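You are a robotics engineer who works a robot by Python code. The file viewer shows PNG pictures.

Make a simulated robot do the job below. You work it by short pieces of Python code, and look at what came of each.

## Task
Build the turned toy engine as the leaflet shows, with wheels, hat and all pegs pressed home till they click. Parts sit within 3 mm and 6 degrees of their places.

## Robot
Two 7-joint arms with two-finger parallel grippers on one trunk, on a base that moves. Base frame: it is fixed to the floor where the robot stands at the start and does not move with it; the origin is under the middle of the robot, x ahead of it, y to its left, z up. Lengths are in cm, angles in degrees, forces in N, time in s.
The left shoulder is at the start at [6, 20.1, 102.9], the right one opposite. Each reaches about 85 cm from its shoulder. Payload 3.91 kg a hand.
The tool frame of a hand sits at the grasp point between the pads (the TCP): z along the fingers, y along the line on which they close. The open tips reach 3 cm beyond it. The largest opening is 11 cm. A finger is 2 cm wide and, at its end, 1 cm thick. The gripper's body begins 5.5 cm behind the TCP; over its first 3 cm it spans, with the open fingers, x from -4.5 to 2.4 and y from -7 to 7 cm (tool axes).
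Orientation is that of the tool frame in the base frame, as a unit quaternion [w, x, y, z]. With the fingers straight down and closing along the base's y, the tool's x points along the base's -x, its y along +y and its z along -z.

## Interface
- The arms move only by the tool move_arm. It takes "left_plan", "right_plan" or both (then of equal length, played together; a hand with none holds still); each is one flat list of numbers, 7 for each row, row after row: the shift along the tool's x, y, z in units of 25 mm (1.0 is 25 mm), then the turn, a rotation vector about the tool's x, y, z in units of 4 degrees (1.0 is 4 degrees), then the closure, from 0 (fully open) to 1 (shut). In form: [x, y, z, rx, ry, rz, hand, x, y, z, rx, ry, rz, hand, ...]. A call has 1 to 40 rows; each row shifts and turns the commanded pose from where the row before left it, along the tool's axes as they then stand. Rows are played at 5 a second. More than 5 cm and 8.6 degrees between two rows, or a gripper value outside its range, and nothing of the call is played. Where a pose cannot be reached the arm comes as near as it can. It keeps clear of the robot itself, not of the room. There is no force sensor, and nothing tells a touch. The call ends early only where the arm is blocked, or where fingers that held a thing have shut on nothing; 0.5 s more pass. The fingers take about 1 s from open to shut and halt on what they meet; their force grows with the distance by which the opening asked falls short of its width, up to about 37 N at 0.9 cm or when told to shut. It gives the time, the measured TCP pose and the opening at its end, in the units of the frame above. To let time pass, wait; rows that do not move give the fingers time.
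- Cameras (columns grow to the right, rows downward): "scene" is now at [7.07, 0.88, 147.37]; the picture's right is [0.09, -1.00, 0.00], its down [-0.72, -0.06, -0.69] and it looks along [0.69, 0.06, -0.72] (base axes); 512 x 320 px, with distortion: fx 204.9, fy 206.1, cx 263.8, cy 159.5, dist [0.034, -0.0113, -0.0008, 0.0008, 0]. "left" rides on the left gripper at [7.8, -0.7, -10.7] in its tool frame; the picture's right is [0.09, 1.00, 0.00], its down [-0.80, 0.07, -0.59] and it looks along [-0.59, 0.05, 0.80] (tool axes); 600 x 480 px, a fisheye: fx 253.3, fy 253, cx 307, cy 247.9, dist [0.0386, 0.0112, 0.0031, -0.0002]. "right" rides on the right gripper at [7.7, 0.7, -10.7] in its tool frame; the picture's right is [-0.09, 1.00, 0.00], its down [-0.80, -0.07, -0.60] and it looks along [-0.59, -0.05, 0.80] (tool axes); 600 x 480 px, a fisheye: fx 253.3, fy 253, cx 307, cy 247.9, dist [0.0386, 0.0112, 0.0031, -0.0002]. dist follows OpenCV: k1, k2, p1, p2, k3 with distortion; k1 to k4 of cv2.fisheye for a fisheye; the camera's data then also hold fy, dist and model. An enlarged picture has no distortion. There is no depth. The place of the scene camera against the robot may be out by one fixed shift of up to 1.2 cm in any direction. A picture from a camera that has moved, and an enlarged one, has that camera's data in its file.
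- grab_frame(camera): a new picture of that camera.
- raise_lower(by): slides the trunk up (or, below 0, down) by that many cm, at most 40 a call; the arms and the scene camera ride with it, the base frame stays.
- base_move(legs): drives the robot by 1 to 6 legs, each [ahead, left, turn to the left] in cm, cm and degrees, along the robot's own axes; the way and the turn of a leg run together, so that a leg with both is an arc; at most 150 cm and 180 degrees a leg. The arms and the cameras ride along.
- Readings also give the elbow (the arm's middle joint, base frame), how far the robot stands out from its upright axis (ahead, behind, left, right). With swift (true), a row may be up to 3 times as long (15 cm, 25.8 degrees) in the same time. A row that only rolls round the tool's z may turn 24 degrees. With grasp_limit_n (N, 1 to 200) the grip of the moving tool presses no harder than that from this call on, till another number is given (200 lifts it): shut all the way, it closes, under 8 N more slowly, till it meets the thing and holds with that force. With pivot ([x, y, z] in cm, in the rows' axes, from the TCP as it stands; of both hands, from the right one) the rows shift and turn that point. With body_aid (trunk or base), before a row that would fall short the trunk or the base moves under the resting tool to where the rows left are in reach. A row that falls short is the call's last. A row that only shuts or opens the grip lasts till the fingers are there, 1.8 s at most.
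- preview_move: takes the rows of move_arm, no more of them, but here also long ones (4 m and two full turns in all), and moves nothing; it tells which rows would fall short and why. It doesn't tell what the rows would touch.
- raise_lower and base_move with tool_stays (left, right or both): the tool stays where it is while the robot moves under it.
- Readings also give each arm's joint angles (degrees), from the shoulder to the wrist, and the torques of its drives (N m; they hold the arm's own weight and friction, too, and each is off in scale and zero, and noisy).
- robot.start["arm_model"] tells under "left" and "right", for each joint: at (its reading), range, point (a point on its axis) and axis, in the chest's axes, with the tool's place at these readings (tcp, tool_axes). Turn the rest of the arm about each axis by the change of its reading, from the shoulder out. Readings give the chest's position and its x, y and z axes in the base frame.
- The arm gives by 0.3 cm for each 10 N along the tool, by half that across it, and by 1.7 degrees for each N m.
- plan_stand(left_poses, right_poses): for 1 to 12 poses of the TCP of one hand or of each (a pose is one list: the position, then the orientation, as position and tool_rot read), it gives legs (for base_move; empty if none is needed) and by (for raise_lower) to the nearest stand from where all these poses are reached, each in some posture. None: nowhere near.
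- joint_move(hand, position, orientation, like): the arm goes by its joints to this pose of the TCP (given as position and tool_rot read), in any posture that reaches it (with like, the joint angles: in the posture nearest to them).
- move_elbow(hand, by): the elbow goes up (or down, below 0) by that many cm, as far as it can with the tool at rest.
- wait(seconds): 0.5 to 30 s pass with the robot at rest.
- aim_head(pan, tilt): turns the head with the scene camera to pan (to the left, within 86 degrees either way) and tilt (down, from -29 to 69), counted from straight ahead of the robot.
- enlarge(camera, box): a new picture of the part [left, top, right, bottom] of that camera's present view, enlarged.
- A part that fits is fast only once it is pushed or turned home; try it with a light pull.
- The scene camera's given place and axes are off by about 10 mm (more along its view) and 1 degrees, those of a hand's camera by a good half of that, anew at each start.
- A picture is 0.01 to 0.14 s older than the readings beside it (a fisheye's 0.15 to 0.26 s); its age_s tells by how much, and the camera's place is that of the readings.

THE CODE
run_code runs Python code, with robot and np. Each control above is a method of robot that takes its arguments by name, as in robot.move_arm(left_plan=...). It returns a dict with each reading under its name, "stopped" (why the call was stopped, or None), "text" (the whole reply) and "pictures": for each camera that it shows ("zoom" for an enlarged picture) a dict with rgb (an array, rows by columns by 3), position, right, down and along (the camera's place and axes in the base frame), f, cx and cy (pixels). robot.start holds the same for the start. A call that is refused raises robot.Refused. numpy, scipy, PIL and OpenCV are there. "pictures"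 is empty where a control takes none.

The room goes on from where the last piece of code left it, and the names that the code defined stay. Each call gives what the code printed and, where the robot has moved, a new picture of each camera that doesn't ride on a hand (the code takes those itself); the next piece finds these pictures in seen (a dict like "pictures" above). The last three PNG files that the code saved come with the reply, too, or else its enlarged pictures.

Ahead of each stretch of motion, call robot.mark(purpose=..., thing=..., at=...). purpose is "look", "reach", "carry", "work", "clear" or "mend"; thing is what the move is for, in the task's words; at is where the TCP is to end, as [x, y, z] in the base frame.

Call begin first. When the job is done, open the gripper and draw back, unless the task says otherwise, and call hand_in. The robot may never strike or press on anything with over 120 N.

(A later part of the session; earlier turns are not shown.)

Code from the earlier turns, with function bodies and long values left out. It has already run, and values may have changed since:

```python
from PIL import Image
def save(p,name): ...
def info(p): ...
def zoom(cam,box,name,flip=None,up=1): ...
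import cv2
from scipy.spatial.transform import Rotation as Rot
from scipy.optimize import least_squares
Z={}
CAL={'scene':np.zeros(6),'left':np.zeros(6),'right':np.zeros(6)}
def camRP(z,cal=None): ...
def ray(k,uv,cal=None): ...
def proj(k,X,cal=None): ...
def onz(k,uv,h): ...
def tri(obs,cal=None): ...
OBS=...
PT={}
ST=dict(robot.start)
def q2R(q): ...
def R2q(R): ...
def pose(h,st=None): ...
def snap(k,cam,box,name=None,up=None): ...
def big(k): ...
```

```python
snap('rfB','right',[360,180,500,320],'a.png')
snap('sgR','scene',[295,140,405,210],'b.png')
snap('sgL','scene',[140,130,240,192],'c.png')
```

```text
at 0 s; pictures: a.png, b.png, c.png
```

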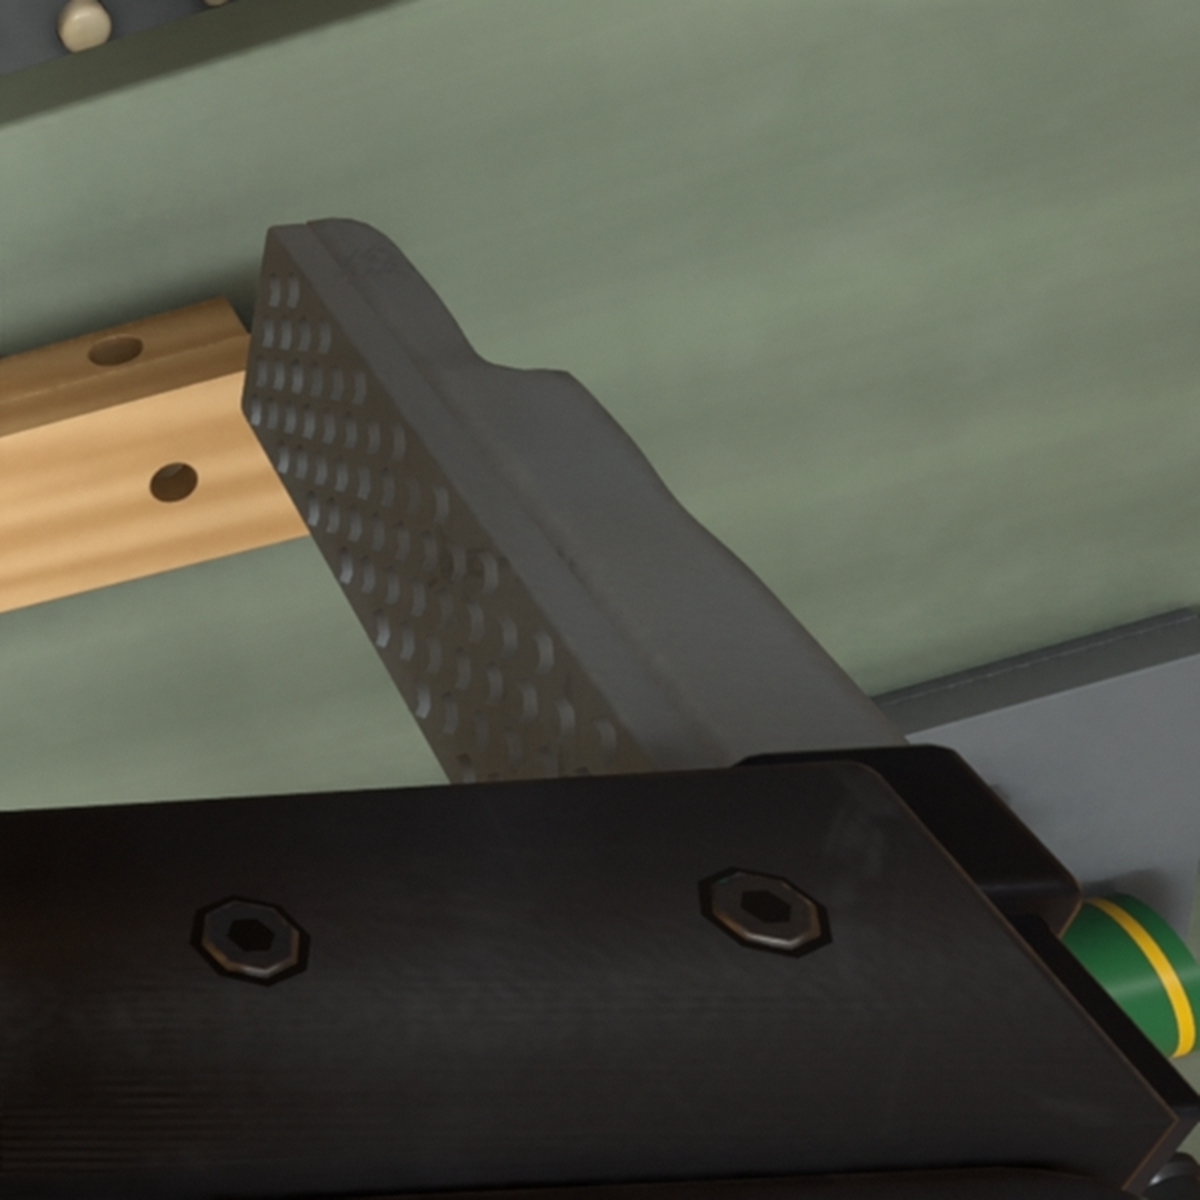

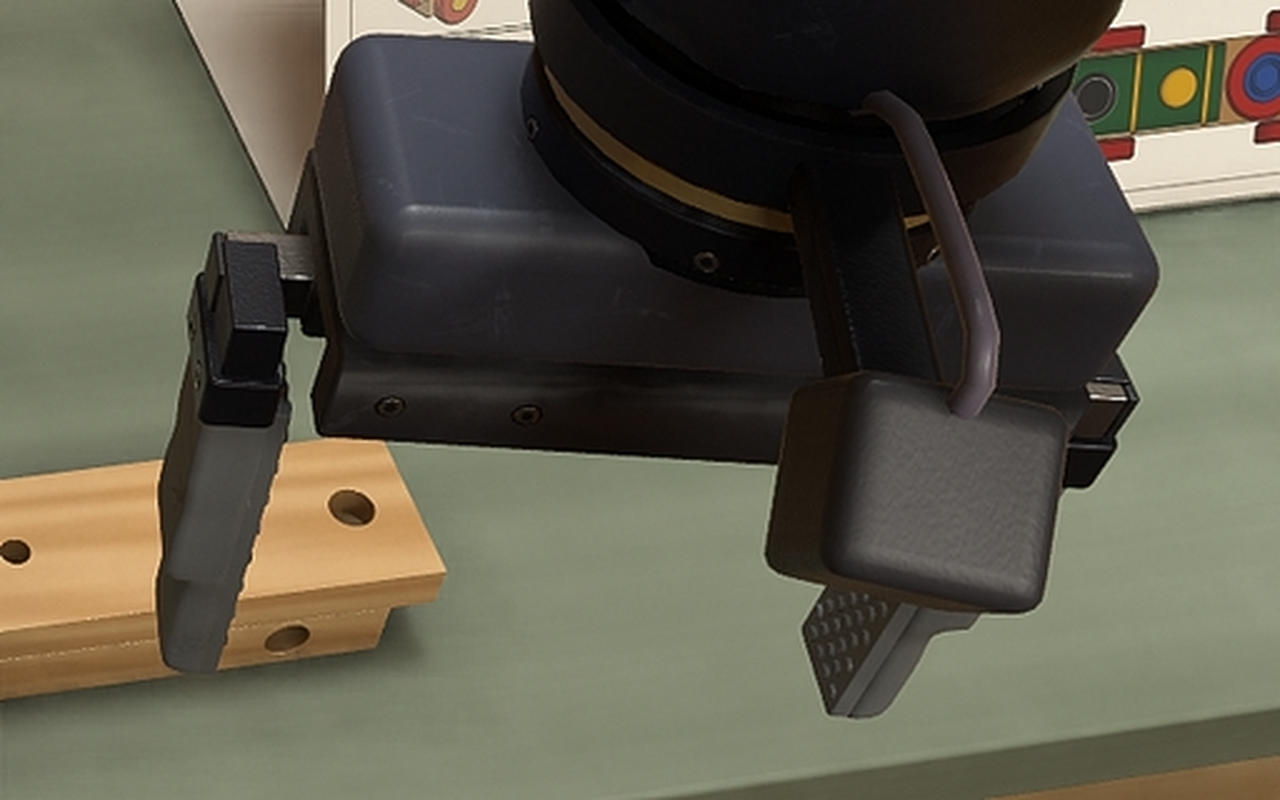

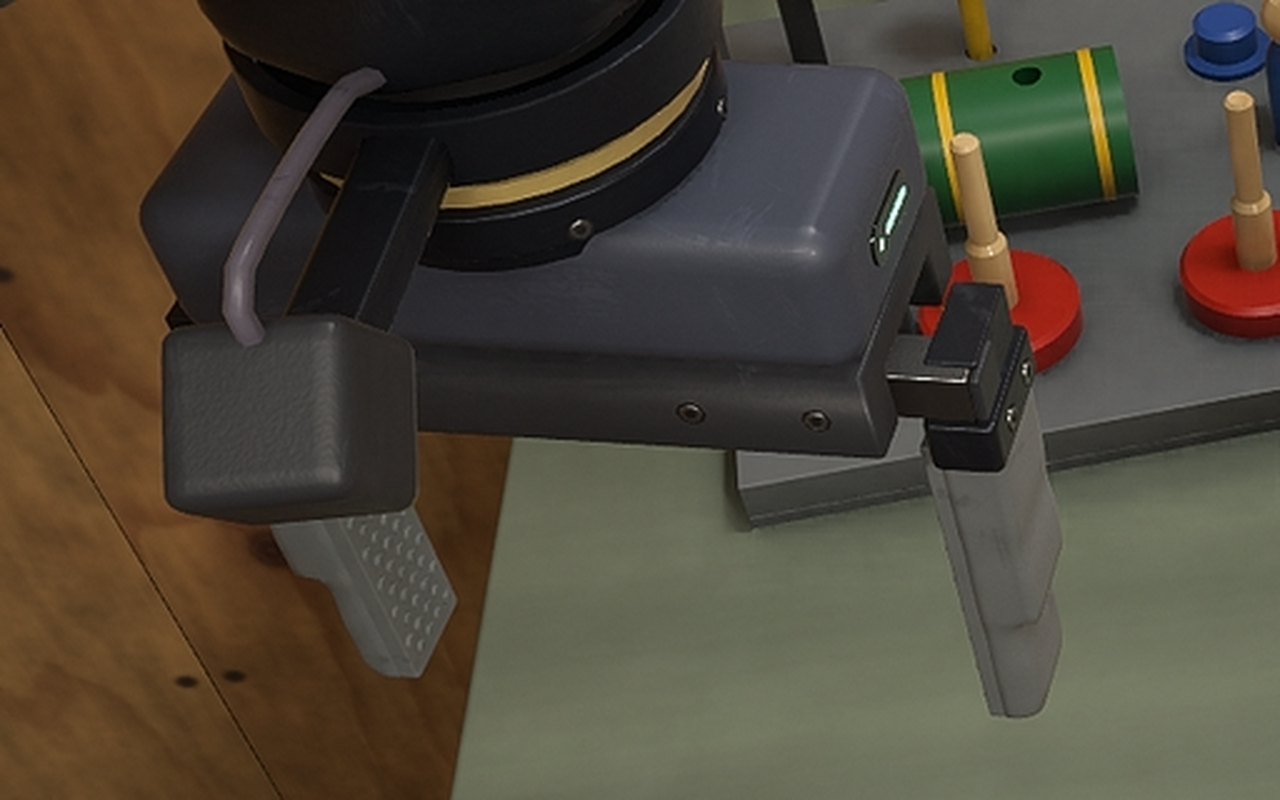

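```python
snap('s4','scene',[160,205,300,292],'a.png')
snap('l3','left',[320,70,440,170],'b.png')
snap('r2','right',[300,85,460,200],'c.png')
```

```text
at 0 s; pictures: a.png, b.png, c.png
```

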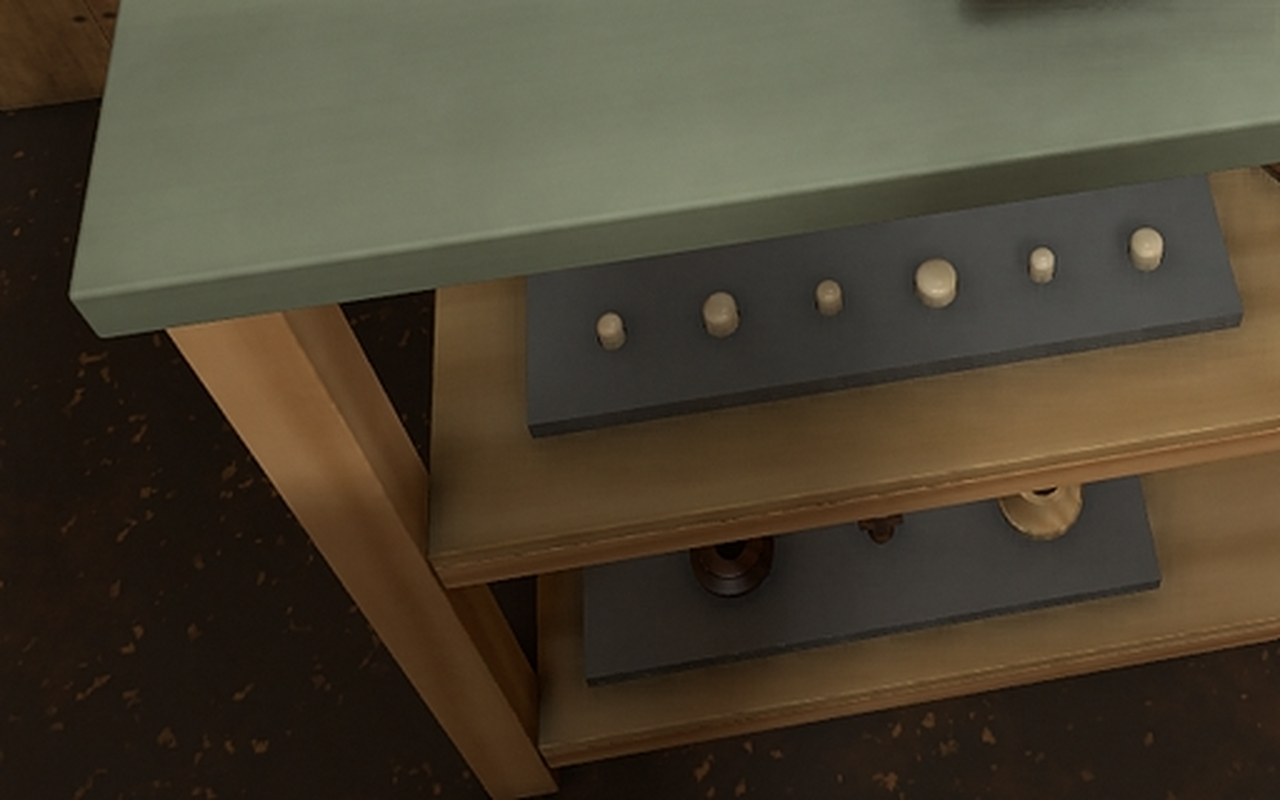

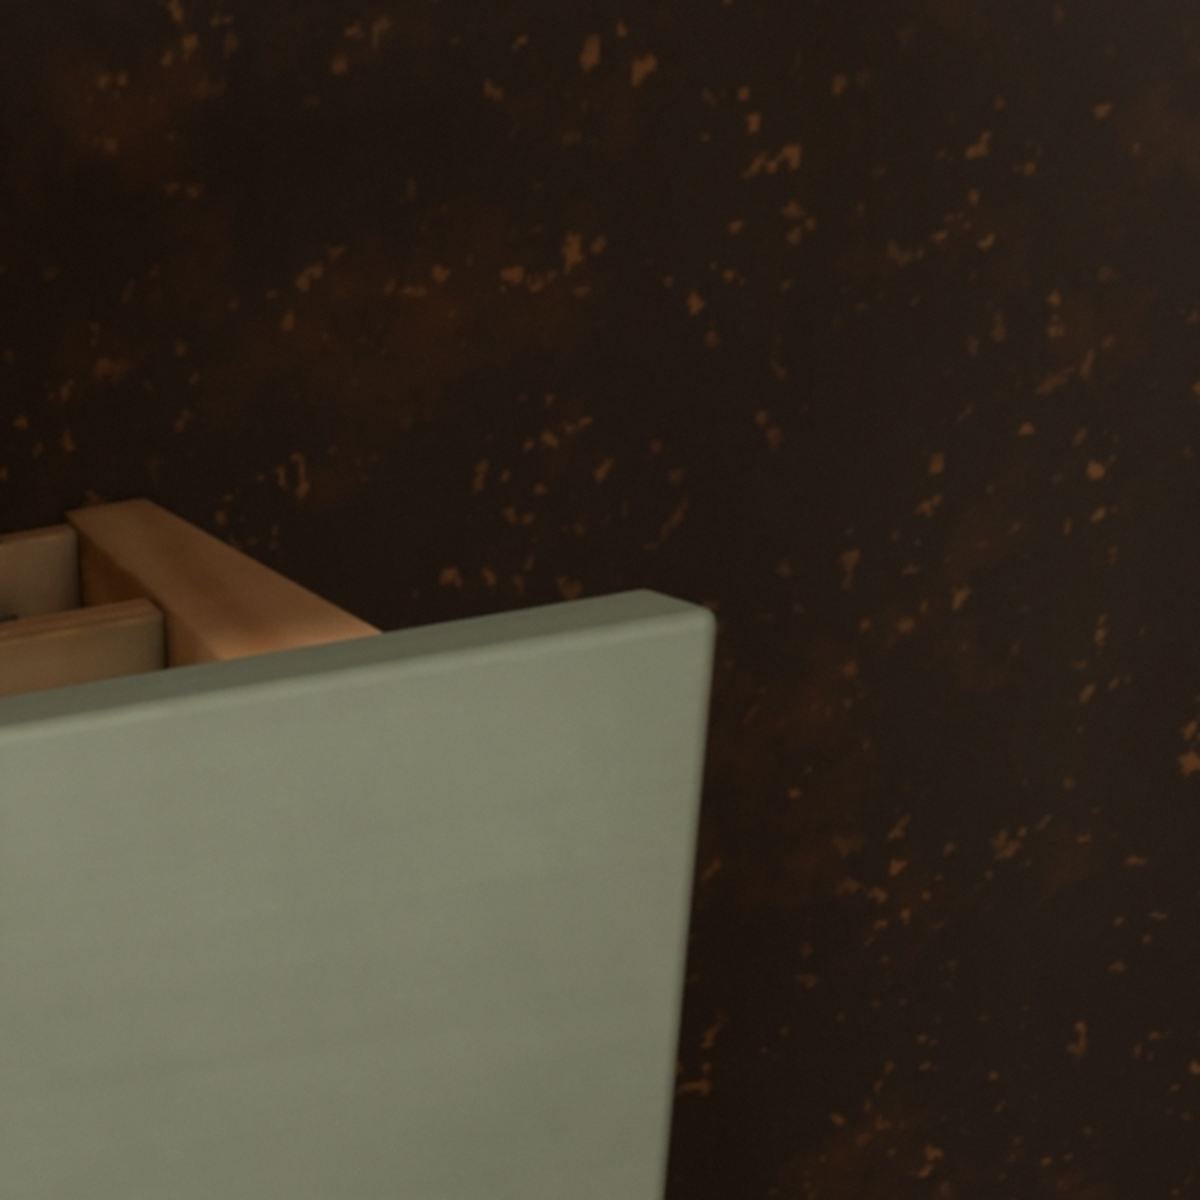

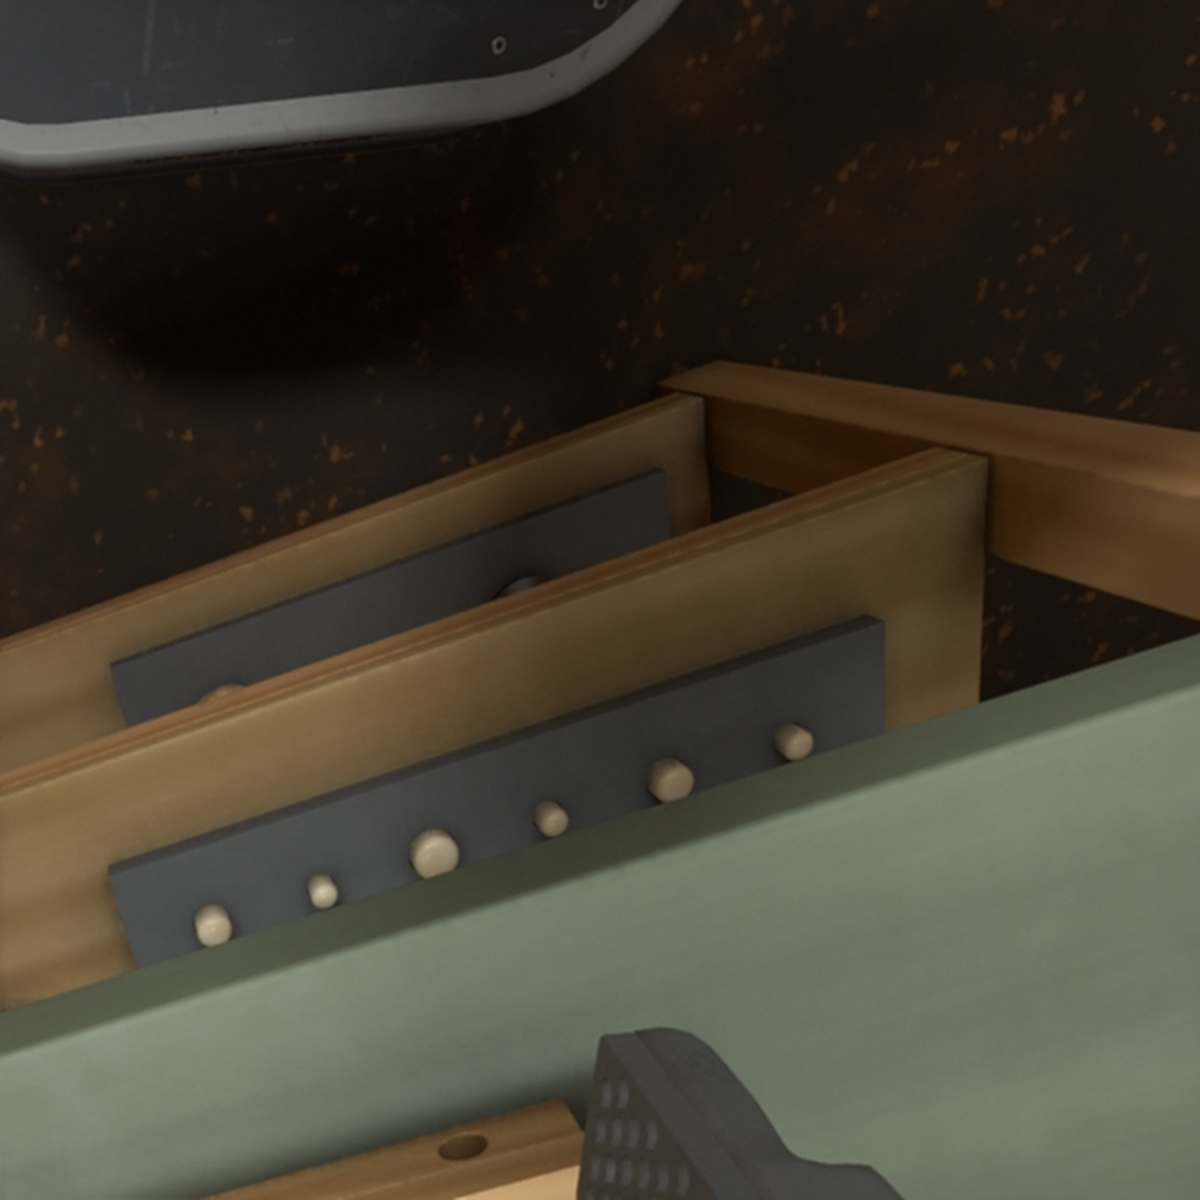

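```python
OBS.update({
'tray_tl':{'l2':(1002,546),'sgL':(742,489)},
'tray_bl':{'l2':(988,486),'sgL':(751,529)},
'tab_t':{'s4':(70,296),'l3':(714,615)},
'tab_b':{'s4':(101,338),'l3':(647,588)},
'sh1':{'s4':(533,438),'r2':(869,615)},
'sh2':{'s4':(1239,326),'r2':(109,866)},
'sh3':{'s4':(589,686),'r2':(657,467)},
'sh4':{'s4':(1160,588),'r2':(112,663)},
'leg':{'l3':(146,499),'r2':(719,361)},
'fl1':{'l3':(450,576),'r2':(959,369)},
'fl2':{'l3':(695,302),'r2':(1158,124)},
'fl3':{'l3':(440,273),'r2':(951,146)},
})
FIXZ={'fl1':0,'fl2':0,'fl3':0}
SAMEZ=[['h_chim','h_dome','h_cab','h_bar','c_rn','c_rf','c_fn'],['b_fn','b_rn','tray_bl'],['ax_f','ax_r']]
# gripper observations: (view, hand, kind, sx, sy, uv)
GOB=[('lfA','left','tip',1,-1,(1014,226)),('lfA','left','tip',-1,-1,(1042,408)),('lfA','left','so',1,-1,(464,937)),('lfA','left','si',1,-1,(1027,967)),
('lfB','left','tip',1,1,(202,240)),('lfB','left','tip',-1,1,(139,409)),('lfB','left','si',1,1,(298,956)),('lfB','left','so',1,1,(791,983)),
('rfA','right','tip',1,-1,(963,236)),('rfA','right','tip',-1,-1,(1019,404)),('rfA','right','so',1,-1,(488,939)),('rfA','right','si',1,-1,(950,915)),
('rfB','right','tip',1,1,(270,227)),('rfB','right','tip',-1,1,(241,407)),('rfB','right','si',1,1,(251,935)),('rfB','right','so',1,1,(767,907)),
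('sgR','right','tip',1,1,(217,671)),('sgR','right','tip',1,-1,(829,715)),('sgR','right','tip',-1,-1,(802,626)),('sgR','right','so',1,1,(390.5,406.5)),('sgR','right','si',1,1,(526,414)),
('sgL','left','tip',1,1,(419,676)),('sgL','left','tip',-1,1,(457,601)),('sgL','left','tip',1,-1,(991,714)),('sgL','left','si',1,-1,(691,412)),('sgL','left','so',1,-1,(817,421))]
G=np.array([1.0,0.0,3.0,2.3,-6.2,2.5,4.5,0.0])
def gpt(G,k,h,kind,sx,sy):
    st=Z[k]['st']; p,R=pose(h,st); o=st[h+'_opening']
    if o>10.9:o=11.0
    if kind=='tip': t=[G[7]+sx*G[0],sy*(o/2+G[1]),G[2]]
    elif kind=='si': t=[G[3],sy*G[5],G[4]]
    else: t=[G[3],sy*G[6],G[4]]
    return p+R@np.array(t)
def BA(verbose=True):
    global G
    names=list(OBS)
    for n in names:
        if n not in PT: PT[n]=tri(OBS[n])[0]
    x0=np.concatenate([CAL['scene'],CAL['left'],CAL['right'],G]+[PT[n] for n in names]); ng=len(G)
    lab=[]
    def res(x,L=False):
        cal={'scene':x[:6],'left':x[6:12],'right':x[12:18]}; g=x[18:18+ng]; P=dict(zip(names,x[18+ng:].reshape(-1,3)))
        r=[]
        RP={}
        def pj(k,X):
            z=Z[k]
            if k not in RP: RP[k]=camRP(z,cal)
            R,Pc=RP[k]; c=(X-Pc)@R
            return np.array([(z['f']*c[0]/c[2]+z['cx']+0.5)*z['up'],(z['f']*c[1]/c[2]+z['cy']+0.5)*z['up']])
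        for n in names:
            for k,uv in OBS[n].items():
                e=(pj(k,P[n])-uv); r+=list(e/1.5)
                if L: lab.append((n,k,e))
            if n in FIXZ: r.append((P[n][2]-FIXZ[n])/0.1)
        for s in SAMEZ:
            zz=np.array([P[n][2] for n in s]); r+=list((zz-zz.mean())/0.02)
        for k,h,kind,sx,sy,uv in GOB:
            e=pj(k,gpt(g,k,h,kind,sx,sy))-uv; r+=list(e/2.5)
            if L: lab.append(((h,kind,sx,sy),k,e))
        r+=list(x[:3]/1.5)+list(x[3:6]/1.0)+list(x[6:9]/0.6)+list(x[9:12]/0.6)+list(x[12:15]/0.6)+list(x[15:18]/0.6)
        r+=[(g[0]-1)/0.2,g[1]/0.1,(g[2]-3)/0.1,g[7]/0.03]
        return np.array(r)
    s=least_squares(res,x0,loss='soft_l1',f_scale=2.0); x=s.x
    CAL['scene'],CAL['left'],CAL['right']=x[:6].copy(),x[6:12].copy(),x[12:18].copy(); G=x[18:18+ng].copy()
    for n,X in zip(names,x[18+ng:].reshape(-1,3)): PT[n]=X
    res(x,True)
    sd=np.sqrt(np.diag(np.linalg.pinv(s.jac.T@s.jac)))
    print('cost',s.cost,'n',len(s.fun)); 
    for i,c in enumerate(CAL): print(c,CAL[c],'sd',sd[6*i:6*i+6])
    print('G',G,sd[18:18+ng])
    for l in lab:
        if np.linalg.norm(l[2])>(3.5): print('  big',l)
    if verbose:
        for n in names: print(n,PT[n])
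BA()
```

```text
cost 12.123327598812914 n 203
scene [-0.016 -0.875  1.571  0.774  0.243  0.289] sd [0.057 0.216 0.095 0.246 0.06  0.051]
left [-0.209  0.073  0.613 -0.256  0.377  0.083] sd [0.01  0.089 0.095 0.253 0.049 0.049]
right [-0.21   0.307 -0.215 -0.336  0.247 -0.112] sd [0.012 0.09  0.096 0.241 0.051 0.05 ]
G [ 0.961  0.078  2.992  2.339 -6.368  2.524  4.6    0.002] [0.01  0.02  0.097 0.059 0.106 0.011 0.019 0.03 ]
h_chim [52.276 -0.717 87.748]
h_dome [53.647 -6.338 87.749]
h_cab [ 55.062 -12.263  87.748]
h_bar [ 56.207 -16.925  87.751]
ax_f [49.678 -1.85  85.199]
ax_r [ 52.881 -15.056  85.206]
c_rn [ 53.972 -19.501  87.744]
c_rf [ 59.422 -18.186  87.748]
c_fn [48.643  2.459 87.746]
b_fn [48.945  1.187 84.019]
b_rn [ 53.614 -18.109  84.026]
m_rn [ 53.931 -19.483  86.25 ]
tray_tl [62.558 32.081 85.269]
tray_bl [62.085 31.919 84.023]
tab_t [34.606 33.376 83.966]
tab_b [34.514 33.279 80.791]
sh1 [44.696 25.699 46.118]
sh2 [ 53.698 -11.143  45.913]
sh3 [42.307 27.133 10.301]
sh4 [51.064 -9.599 10.857]
leg [37.447 33.927 -0.015]
fl1 [39.339 50.676  0.009]
fl2 [26.889 59.763 -0.003]
fl3 [26.927 46.803 -0.011]
at 0 s; pictures: none, as the robot has not moved
```

```python
TZ=84.02
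def zat(k,uv,xy):
    P,d=ray(k,uv); t=((np.array(xy[:2])-P[:2])@d[:2])/(d[:2]@d[:2]); X=P+t*d; return X[2],np.linalg.norm(X[:2]-xy[:2])
def wid(k,uv1,uv2,X):
    # distance between two silhouette rays at X
    P,d1=ray(k,uv1); _,d2=ray(k,uv2); D=np.linalg.norm(np.array(X)-P); return 2*D*np.sin(np.arccos(d1@d2)/2)
b=onz('s2',(1075,712),TZ); print(b,zat('s2',(1078,665),b))
b=onz('sgL',(751,529),TZ); print(b,zat('sgL',(742,489),b))
b=onz('l2',(988,486),TZ); print(b,zat('l2',(1002,546),b))
print(tri(OBS['tray_bl']),tri(OBS['tray_tl']))
from PIL import ImageDraw
def crop(k,box,name,s=4,draw=None,grid=True):
    # box in display px; result scaled by s, with ticks in display px
    z=Z[k]; up=z['up']; x0,y0,x1,y1=box
    M=np.array([[1/(s*up),0,(x0+0.5/s)/up-0.5],[0,1/(s*up),(y0+0.5/s)/up-0.5]])
    a=cv2.warpAffine(z['rgb'],M,(int((x1-x0)*s),int((y1-y0)*s)),flags=cv2.INTER_CUBIC|cv2.WARP_INVERSE_MAP)
    im=Image.fromarray(a); d=ImageDraw.Draw(im)
    if grid:
        stp=20 if s>=2.5 else 50
        for x in range(int(np.ceil(x0/stp)*stp),int(x1),stp):
            d.line([((x-x0)*s,0),((x-x0)*s,8)],fill='white'); d.text(((x-x0)*s+2,8),str(x),fill='white')
        for y in range(int(np.ceil(y0/stp)*stp),int(y1),stp):
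            d.line([(0,(y-y0)*s),(8,(y-y0)*s)],fill='white'); d.text((10,(y-y0)*s-5),str(y),fill='white')
    for X in (draw or []):
        for u,v in np.atleast_2d(proj(k,X)):
            u=(u-x0)*s; v=(v-y0)*s; d.rectangle([u-1,v-1,u,v],fill=(0,255,255))
    if name: im.save(name)
    return im
def circ(c,r,ax=(0,0,1),n=60):
    ax=np.array(ax,float); ax/=np.linalg.norm(ax); a=np.cross(ax,[0.3,0.5,0.81]); a/=np.linalg.norm(a); b=np.cross(ax,a)
    t=np.linspace(0,2*np.pi,n,endpoint=False)[:,None]; return np.array(c,float)+r*(np.cos(t)*a+np.sin(t)*b)
crop('s2',(200,280,460,760),'a.png',2.5)
crop('s2',(400,90,920,670),'b.png',2)
```

```text
[74.751 -3.891 84.02 ] (np.float64(85.84268761956342), np.float64(0.06151449312530064))
[62.03  31.915 84.02 ] (np.float64(85.83328165925121), np.float64(0.12846715873116557))
[62.108 31.92  84.02 ] (np.float64(85.76400521500602), np.float64(0.01958872484999802))
(array([62.045, 31.907, 84.049]), [0.03, 0.03]) (array([62.56 , 32.079, 85.277]), [0.015, 0.015])
at 0 s; pictures: a.png, b.png
```

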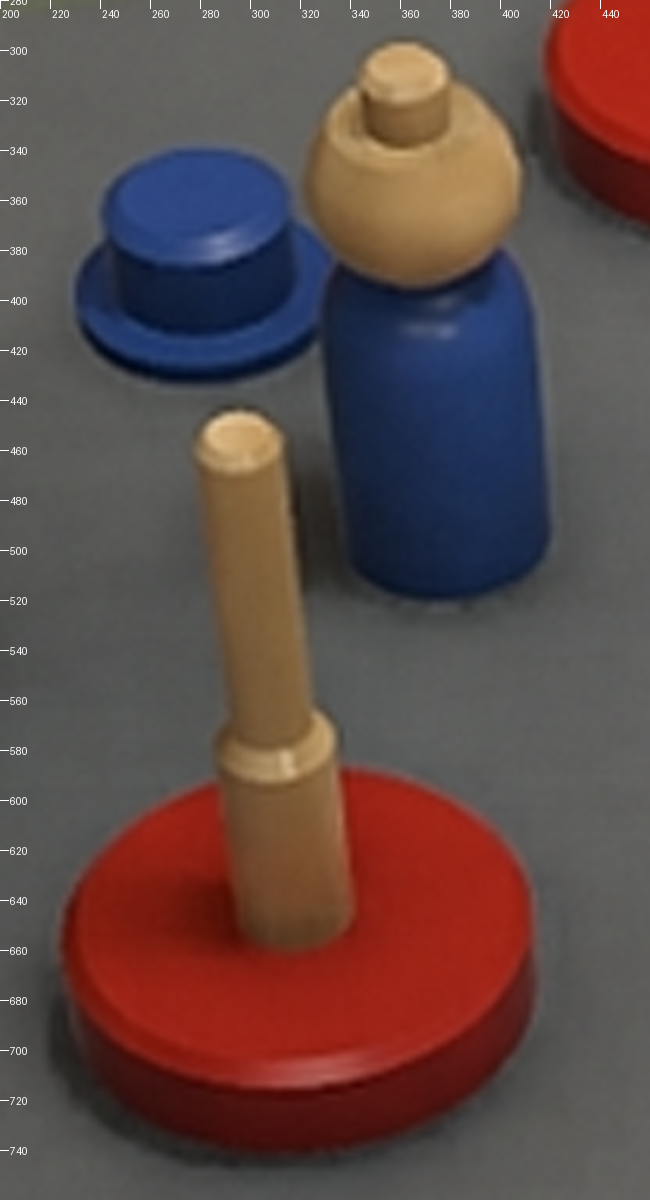

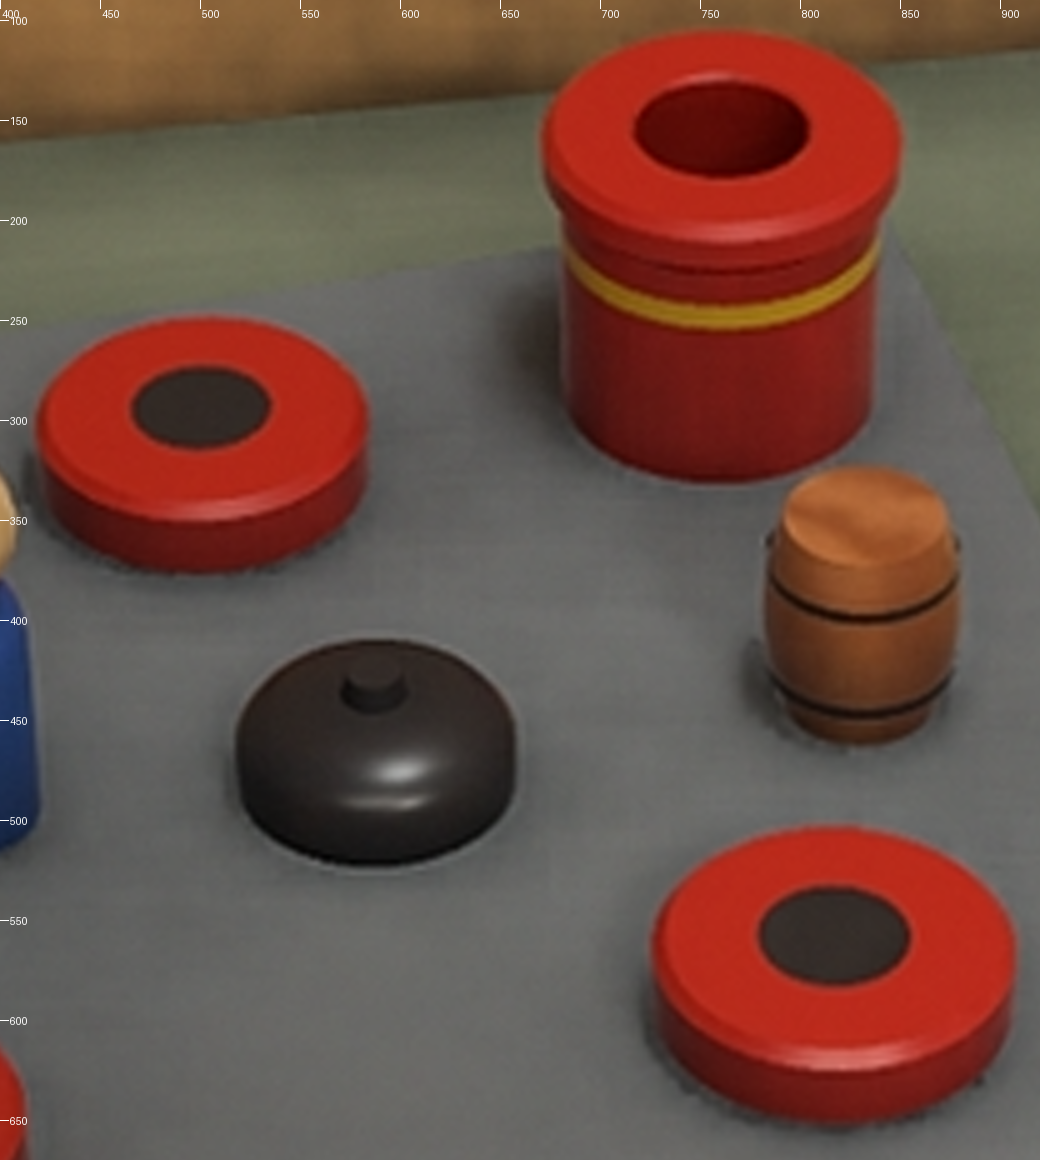

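```python
TR=85.81
def part(k,near,l,r,feats,z0=TR,inset=0.0):
    X=onz(k,near,z0); P,d=ray(k,near); h=np.array([d[0],d[1],0]); h/=np.linalg.norm(h)
    c=X.copy()
    for _ in range(3):
        mid=(np.array(l)+np.array(r))/2; zz=zat(k,mid,c)[0]
        D=wid(k,l,r,[c[0],c[1],zz]); c=X+h*(D/2-inset)
    print(' centre',c,'D',round(D,2))
    for n,f in feats.items():
        mid=np.mean(np.atleast_2d(f),0); zz,e=zat(k,mid,c)
        print('   ',n,'h',round(zz-z0,2),'off',round(e,2),('D %.2f'%wid(k,f[0],f[1],[c[0],c[1],zz])) if np.ndim(f)==2 else '')
    return c
PP={}
print('axle2');PP['ax2']=part('s2',(324,740),(225,662),(415,657),{'base':[(294,643),(341,641)],'step':[(286,578),(335,576)],'tipside':[(278,458),(314,457)],'tip':(295.5,453)},inset=0.15)
print('axle1');PP['ax1']=part('s1',(545,700),(445,625),(634,615),{'step':[(499,549),(547,547)],'tip':(498,427)},inset=0.15)
print('wheelA');PP['wA']=part('s2',(503,376),(418,312),(585,310),{'hub':[(465,294),(536,293)]},inset=0.15)
print('wheelB');PP['wB']=part('s2',(816,652),(725,573),(908,574),{'hub':[(779,557.5),(855.5,557.5)]},inset=0.15)
print('door');PP['door']=part('s2',(589,522),(518,468),(658,467),{'knob':[(571,429),(602,429)],'knobbase':(587,436)})
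print('cab');PP['cab']=part('s2',(759,330),(682,275),(837,275),{'rim':[(671,160),(851,160)],'hole':[(717,154),(805,154)]})
print('barrel');PP['bar']=part('s2',(829,461),(782,398),(880,398),{'top':[(791,348),(875,348)]})
print('hat');PP['hat']=part('s2',(284,432),(230,397),(334,395),{'top':[(241,364),(317,362)],'topc':(278,360)})
print('driver');PP['drv']=part('s2',(381,519),(338,490),(420,488),{'head':[(322,355),(409,353)],'peg':[(343,310),(380,309)],'pegtop':(361,307),'pegbase':(363,328),'neck':(368,382),'shoulder':[(329,410),(415,408)]})
print('dome');PP['dome']=part('s1',(518,333),(502,324),(531,323),{'cap':[(443,180),(534,176)],'capbase':[(449,203),(536,199)],'top':(485,145),'stem':[(485,240),(517,238)]})
for n,uv in {'boiler hole':(569,351)}.items():
    for h in (4.0,4.4,4.8): print(n,onz('s1',uv,TR+h))
print('boiler near-right bottom',onz('s1',(699,492),TR+0.8))
print('tray far right',onz('s2',(840,200),TR),'tray near right',onz('s2',(1078,665),TR))
print('wall',onz('s2',(0,195),TZ),onz('s2',(1280,83),TZ))
print('leaflet',onz('sgR',(1130,212),TZ),onz('sgR',(1280,198),TZ),onz('sgR',(285,228),TZ),onz('sgR',(175,0),TZ))
print('edge',onz('s3',(560,797),TZ),onz('s3',(1280,684),TZ))
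for n,l,r in [('h_chim',(922,598),(981,585)),('h_dome',(660,667),(704,658)),('h_cab',(361,735),(463,731)),('h_bar',(177,787),(241,787)),('ax_f',(846,436),(914,420)),('ax_r',(249,605),(308,589))]:
    print(n,round(wid('r1',l,r,PT[n]),2))
```

```text
axle2
 centre [72.507 17.42  85.81 ] D 5.25
    base h 1.39 off 0.15 D 1.29
    step h 3.78 off 0.18 D 1.32
    tipside h 7.95 off 0.18 D 0.94
    tip h 8.1 off 0.18 
axle1
 centre [69.874 25.725 85.81 ] D 5.26
    step h 3.53 off 0.32 D 1.30
    tip h 7.9 off 0.35 
wheelA
 centre [88.976 14.363 85.81 ] D 5.24
    hub h 1.32 off 0.08 D 2.22
wheelB
 centre [77.203  3.637 85.81 ] D 5.23
    hub h 1.38 off 0.05 D 2.18
door
 centre [81.905 10.822 85.81 ] D 4.18
    knob h 1.82 off 0.03 D 0.92
    knobbase h 1.55 off 0.04 
cab
 centre [91.99   6.365 85.81 ] D 4.96
    rim h 4.67 off 0.0 D 5.59
    hole h 4.89 off 0.0 D 2.73
barrel
 centre [84.694  3.698 85.81 ] D 2.95
    top h 3.11 off 0.01 D 2.50
hat
 centre [84.81  20.646 85.81 ] D 3.17
    top h 1.41 off 0.11 D 2.30
    topc h 1.53 off 0.09 
driver
 centre [80.665 16.944 85.81 ] D 2.43
    head h 5.16 off 0.02 D 2.48
    peg h 6.73 off 0.03 D 1.04
    pegtop h 6.81 off 0.02 
    pegbase h 6.08 off 0.02 
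    neck h 4.15 off 0.01 
    shoulder h 3.16 off 0.05 D 2.49
dome
 centre [84.133 29.677 85.81 ] D 0.9
    cap h 5.66 off 0.08 D 2.72
    capbase h 4.8 off 0.05 D 2.62
    top h 6.85 off 0.17 
    stem h 3.35 off 0.07 D 0.98
boiler hole [78.083 25.942 89.81 ]
boiler hole [77.597 25.768 90.21 ]
boiler hole [77.111 25.593 90.61 ]
boiler near-right bottom [75.733 21.966 86.61 ]
tray far right [96.783  4.034 85.81 ] tray near right [74.791 -3.832 85.81 ]
wall [97.369 32.735 84.02 ] [107.804 -11.142  84.02 ]
leaflet [ 75.726 -48.96   84.02 ] [ 76.952 -54.881  84.02 ] [ 72.33  -17.198  84.02 ] [ 85.341 -14.056  84.02 ]
edge [43.788 -5.717 84.02 ] [ 48.001 -22.368  84.02 ]
h_chim 1.21
h_dome 0.95
h_cab 2.26
h_bar 1.45
ax_f 1.43
ax_r 1.38
at 0 s; pictures: none, as the robot has not moved
```

```python
snap('lb','left',[175,0,335,100],'a.png',1.5)
snap('rb','right',[255,0,415,100],'b.png',1.5)
def Rtool(az,tilt,roll=0):
    # fingers point down, leaned by tilt toward azimuth az; camera on the near/lower side for roll 0
    R0=np.array([[-1,0,0],[0,1,0],[0,0,-1.]])
    return Rot.from_euler('z',az,degrees=True).as_matrix()@Rot.from_euler('y',-tilt,degrees=True).as_matrix()@R0@Rot.from_euler('z',roll,degrees=True).as_matrix()
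for t in (0,20,30):
    ps=[list(PP[n][:2])+[90]+R2q(Rtool(13.6,t)) for n in ('cab','wA','dome','hat')]
    try: print(t,robot.plan_stand(left_poses=[[float(a) for a in p] for p in ps])['text'])
    except Exception as e: print(e)
```

```text
0 legs: [[15.0, -7.5, 0.0], [0.0, 0.0, -60.0]]
by: 10.0
20 legs: [[15.0, -7.5, 0.0], [0.0, 0.0, -30.0]]
by: 10.0
30 legs: [[15.0, -7.5, 0.0], [0.0, 0.0, -30.0]]
by: 10.0
at 0 s; pictures: scene, a.png, b.png
```

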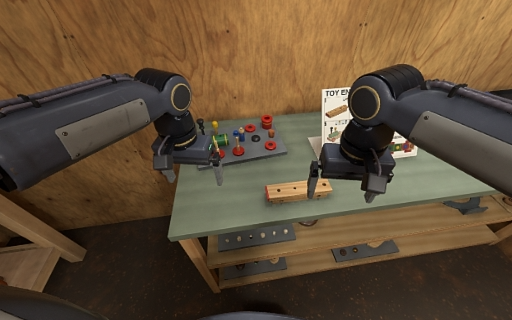

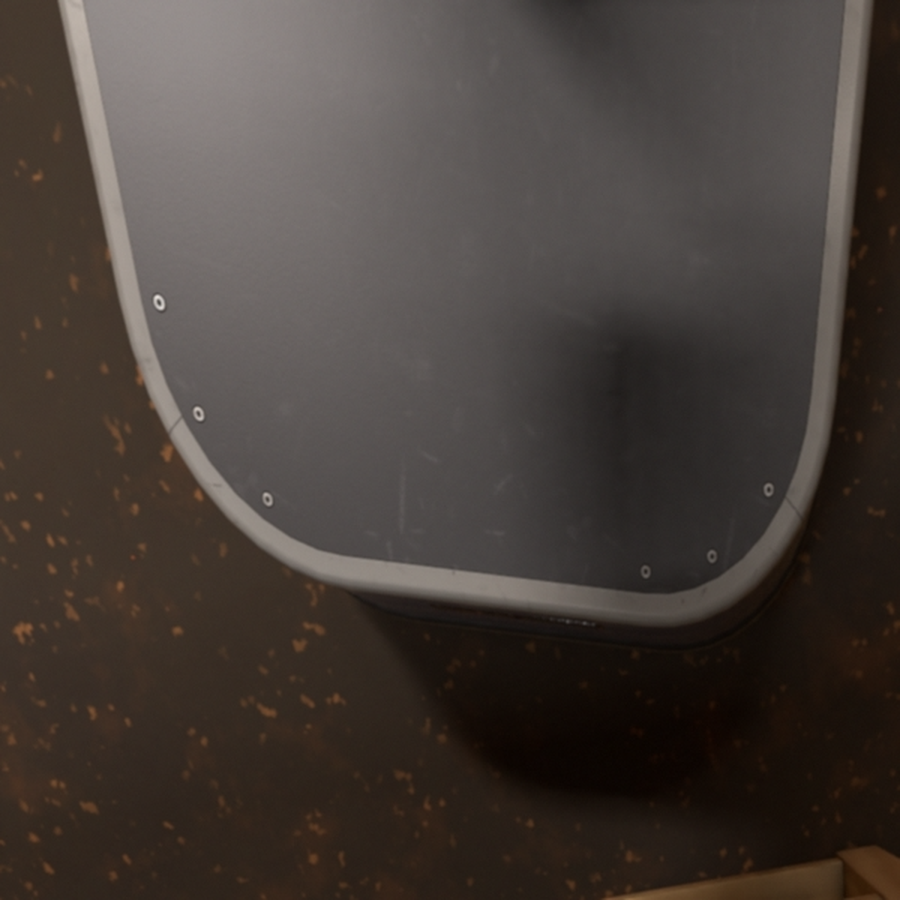

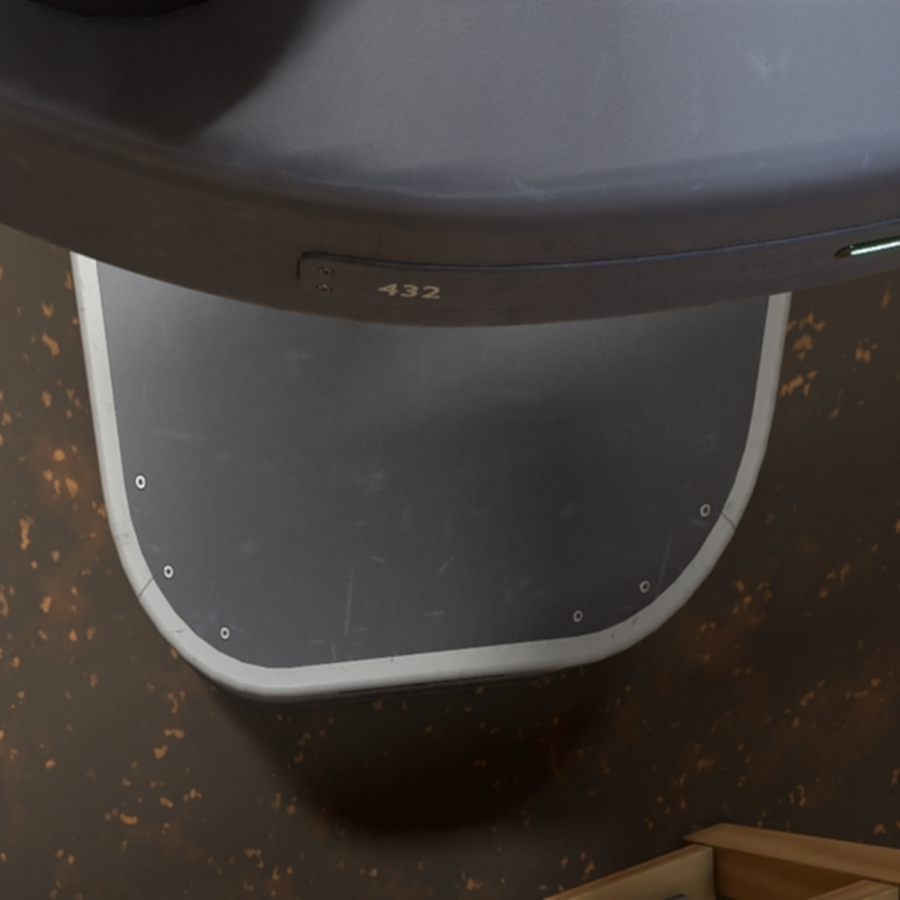

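```python
for a,b in [((159,302),(140.5,481.5)),((198.5,413.5),(168.5,571)),((267.5,498.5),(224.5,633)),((645.5,571.5),(578,616)),((712,556),(644.5,586.5)),((768.5,489.5),(705.5,510))]:
    X,e=tri({'lb':a,'rb':b}); print(X,e)
hb=X[2]
for uv in [(100,220),(140,370),(168,432),(250,545),(340,588),(500,608),(670,624),(760,590),(800,515),(830,430),(855,200)]: print(uv,onz('lb',uv,hb-1))
print('floor edge',onz('lb',(660,648),4))
TA=np.radians(13.9); U=np.array([np.cos(TA),np.sin(TA),0]); V=np.array([-np.sin(TA),np.cos(TA),0])
uv_=lambda X:np.array([X@U,X@V,X[2]])
for uv in [(690,392),(0,640)]: print('low shelf',onz('r2',uv,10),uv_(onz('r2',uv,10)))
for uv in [(945,447),(0,773)]: print('mid shelf',onz('r2',uv,44),uv_(onz('r2',uv,44)))
for n in PP: print(n,uv_(PP[n]))
for n in PT: print(n,uv_(PT[n]))
```

```text
[ 11.202 -21.032  24.968] [0.018, 0.018]
[ 16.069 -19.744  25.025] [0.008, 0.008]
[ 19.86  -15.984  24.898] [0.037, 0.037]
[21.162 11.059 24.971] [0.007, 0.007]
[19.877 15.915 24.896] [0.015, 0.015]
[16.085 19.727 25.015] [0.002, 0.002]
(100, 220) [  7.817 -24.214  24.015]
(140, 370) [ 14.185 -23.598  24.015]
(168, 432) [ 16.988 -22.522  24.015]
(250, 545) [ 22.3   -18.129  24.015]
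(340, 588) [ 24.064 -11.932  24.015]
(500, 608) [24.086 -0.018 24.015]
(670, 624) [23.807 12.904 24.015]
(760, 590) [21.265 19.612 24.015]
(800, 515) [16.996 22.149 24.015]
(830, 430) [12.595 23.749 24.015]
(855, 200) [ 2.508 23.958 24.015]
floor edge [23.786 10.611  4.   ]
low shelf [38.224 28.624 10.   ] [43.981 18.603 10.   ]
low shelf [ 49.114 -17.337  10.   ] [ 43.511 -28.628  10.   ]
mid shelf [38.234 28.473 44.   ] [43.954 18.455 44.   ]
mid shelf [ 49.02  -16.495  44.   ] [ 43.622 -27.788  44.   ]
ax2 [74.569 -0.509 85.81 ]
ax1 [74.008  8.186 85.81 ]
wA [89.821 -7.432 85.81 ]
wB [ 75.816 -15.016  85.81 ]
door [82.107 -9.171 85.81 ]
cab [ 90.826 -15.92   85.81 ]
bar [ 83.102 -16.756  85.81 ]
hat [87.286 -0.332 85.81 ]
drv [82.373 -2.93  85.81 ]
dome [88.798  8.597 85.81 ]
h_chim [ 50.573 -13.254  87.748]
h_dome [ 50.554 -19.04   87.749]
h_cab [ 50.503 -25.132  87.748]
h_bar [ 50.496 -29.932  87.751]
ax_f [ 47.779 -13.73   85.199]
ax_r [ 47.715 -27.319  85.206]
c_rn [ 47.707 -31.896  87.744]
c_rf [ 53.313 -31.928  87.748]
c_fn [47.809 -9.299 87.746]
b_fn [ 47.797 -10.605  84.019]
b_rn [ 47.694 -30.458  84.026]
m_rn [ 47.671 -31.868  86.25 ]
tray_tl [68.432 16.113 85.269]
tray_bl [67.935 16.07  84.023]
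tab_t [41.61  24.086 83.966]
tab_b [41.498 24.014 80.791]
sh1 [49.561 14.209 46.118]
sh2 [ 49.448 -23.716  45.913]
sh3 [47.587 16.175 10.301]
sh4 [ 47.263 -21.585  10.857]
leg [44.501 23.938 -0.015]
fl1 [50.361 39.741  0.009]
fl2 [40.459 51.553 -0.003]
fl3 [37.382 38.964 -0.011]
at 0 s; pictures: none, as the robot has not moved
```

```python
AM=robot.start['arm_model']
def fk(h,q,full=False):
    m=AM[h]; R=np.eye(3); t=np.zeros(3); pts=[]; axs=[]
    for i in range(7):
        a=np.array(m['axis'][i]); a/=np.linalg.norm(a); p=np.array(m['point'][i])
        pts.append(R@p+t); axs.append(R@a)
        Ri=cv2.Rodrigues(a*np.radians(q[i]-m['at'][i]))[0]
        t=R@(p-Ri@p)+t; R=R@Ri
    P=R@np.array(m['tcp'])+t; RT=R@np.array(m['tool_axes']).T
    return (P,RT,np.array(pts),np.array(axs)) if full else (P,RT)
def ik(h,p,R,chest,q0=None,w=0.02,mid=0.0):
    m=AM[h]; lo,hi=np.array(m['range']).T; q0=np.array(m['at'] if q0 is None else q0,float)
    pt=np.array(p)-chest
    def f(q):
        P,RT=fk(h,q); n=(q-(lo+hi)/2)/((hi-lo)/2)
        return np.concatenate([(P-pt)*5,np.degrees(Rot.from_matrix(RT@R.T).as_rotvec())*2,w*(q-q0),mid*n**3])
    s=least_squares(f,np.clip(q0,lo+1,hi-1),bounds=(lo,hi)); P,RT,pts,_=fk(h,s.x,True)
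    return s.x,np.linalg.norm(P-pt),np.min(np.minimum(s.x-lo,hi-s.x)),pts[3]+chest
def Rzx(z,x):
    z=np.array(z,float); z/=np.linalg.norm(z); x=np.array(x,float); x=x-z*(x@z); x/=np.linalg.norm(x); return np.array([x,np.cross(z,x),z]).T
sd=lambda a:np.sin(np.radians(a)); cd=lambda a:np.cos(np.radians(a))
chest=np.array([19.6,-20.9,103])
def test(n,h,p,R,chest=chest):
    best=None
    for q0 in [None]+[np.array(AM[h]['at'])+np.random.uniform(-60,60,7) for _ in range(4)]:
        q,e,m,el=ik(h,p,R,chest,q0,w=0.002,mid=1.0)
        if q0 is None: print(f'{n:22s}',np.round(q),'err %.2f marg %.0f'%(e,m),np.round(el))
        sc=m-e*50
        if best is None or sc>best[0]+5: best=(sc,q,e,m,el,q0)
    if best[5] is not None: print(' '*22,np.round(best[1]),'err %.2f marg %.0f'%best[2:4],np.round(best[4]),'(alt)')
test('cab','left',[92,6.4,90],Rtool(6,15))
test('chim','left',[82,35.5,95],Rtool(30,15))
test('ax1','left',[70,25.7,90],Rtool(20,0))
test('place','left',[57,-8,90],Rtool(0,0))
test('R pick chassis +','right',[54,-9,88],Rtool(13.6+90,0))
test('R pick chassis -','right',[54,-9,88],Rtool(13.6-90,0))
for yaw in (0,30,60):
  test(f'R horiz yaw{yaw}','right',[56,-16,100],Rzx([cd(yaw),sd(yaw),0],[sd(yaw),-cd(yaw),0]))
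test('L above','left',[57,-12,101],Rtool(-90,20))
test('L above2','left',[57,-12,101],Rtool(-60,10))
test('R rear','right',[58,-24,89],Rzx([0,cd(30),-sd(30)],[0,0,1]))
test('R rear45 camlow','right',[58,-24,89],Rtool(90,40))
test('L door','left',[58,2,92],Rzx([0,-cd(30),-sd(30)],[0,0,1]))
test('L door side','left',[58,2,92],Rzx([0,-1,0],[-1,0,0]))
```

```text
cab                    [  2.  65.  -7.  35. -15.  64.   5.] err 0.00 marg 33 [ 56.   5. 116.]
chim                   [ 26.  55. -10.  29.  -9.  71.  -0.] err 0.00 marg 27 [ 51.  17. 117.]
ax1                    [ 19.  38. -13.  73. -11.  61.  -4.] err 0.00 marg 54 [ 45.  15. 126.]
place                  [-20.  27.  -5. 119. -25.  43.  36.] err 0.00 marg 33 [ 40.   5. 133.]
R pick chassis +       [-37.  53.  15.  97. -33.  52. -30.] err 0.00 marg 55 [ 47. -33. 128.]
R pick chassis -       [-73.  59. -36.  97.  23.  49. 107.] err 0.00 marg 55 [ 34. -21. 129.]
R horiz yaw0           [ -85.   57.  -20.  131. -108.   76.   81.] err 0.00 marg 21 [ 28. -21. 130.]
R horiz yaw30          [ -75.   55.  -30.  145. -159.   84.  101.] err 0.00 marg 5 [ 33. -23. 130.]
R horiz yaw60          [  -7.   41.   10.  141.  -42.  -69. -106.] err 0.00 marg 11 [ 47. -47. 128.]
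L above                [  4.  14.  24. 112.  -7.  55. -66.] err 0.00 marg 40 [ 34.  11. 134.]
L above2               [-17.  14.   9. 113. -18.  55. -24.] err 0.00 marg 39 [ 33.   8. 135.]
R rear                 [ 20.  42.  20. 120.  51.  35.  39.] err 0.00 marg 32 [ 47. -57. 124.]
R rear45 camlow        [ 33.  47.  52. 120. -34.  28. -53.] err 0.00 marg 32 [ 46. -62. 120.]
L door                 [ 46.  31.  19. 108.  28.  66.  46.] err 0.00 marg 44 [ 38.  21. 126.]
L door side            [ 69.  56.  44. 101.  23.  75. -41.] err 0.00 marg 40 [ 35.  30. 112.]
at 0 s; pictures: none, as the robot has not moved
```

```python
def upd(r,show=True):
    global ST
    ST={**ST,**{k:v for k,v in r.items() if k!='pictures'}}
    if show: print(r['text'])
    return r
robot.mark(purpose='reach',thing='parts on the tray',at=[59.2,-0.6,109.7])
r=upd(robot.base_move(legs=[[19.6,-21.0,0]]))
```

```text
clock: 2.3
left_position: [59.17, -0.77, 109.61]
left_tool_rot: [-0.001, 0.002, 1.0, -0.001]
left_opening: 11.01
left_joint angles: [-12.5, 7.6, 2.9, 96.8, -19.9, 81.8, 19.4]
left_joint torques: [-2.89, -6.48, 1.41, -5.84, -0.05, 0.05, -0.05]
left_elbow: [30.16, 9.68, 134.58]
right_position: [54.88, -34.11, 112.64]
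right_tool_rot: [-0.002, 0.003, 1.0, 0.0]
right_opening: 10.98
right_joint angles: [-20.3, 6.7, 11.2, 97.7, -18.3, 86.9, 34.4]
right_joint torques: [-2.48, -6.29, 1.95, -5.42, 0.05, 0.03, 0.04]
right_elbow: [29.08, -51.51, 134.92]
trunk travel left (down, up): [-47.3, 11.7]
robot x, y, heading: [19.61, -20.95, -0.3]
stands out: [44.4, 28.7, 37.7, 37.8]
chest position: [19.63, -21.15, 103.08]
chest axes: [[1.0, -0.0044, -0.0015], [0.0044, 1.0, 0.0], [0.0015, 0.0, 1.0]]
head pan, tilt: [5.0, 46.0]
at 2 s; pictures: scene
```

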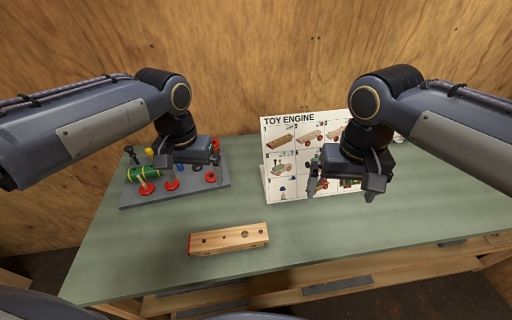

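```python
snap('s5','scene',[258,112,362,177],'a.png')
snap('s6','scene',[115,142,205,212],'b.png')
snap('s7','scene',[182,208,278,268],'c.png')
```

```text
at 2 s; pictures: a.png, b.png, c.png
```

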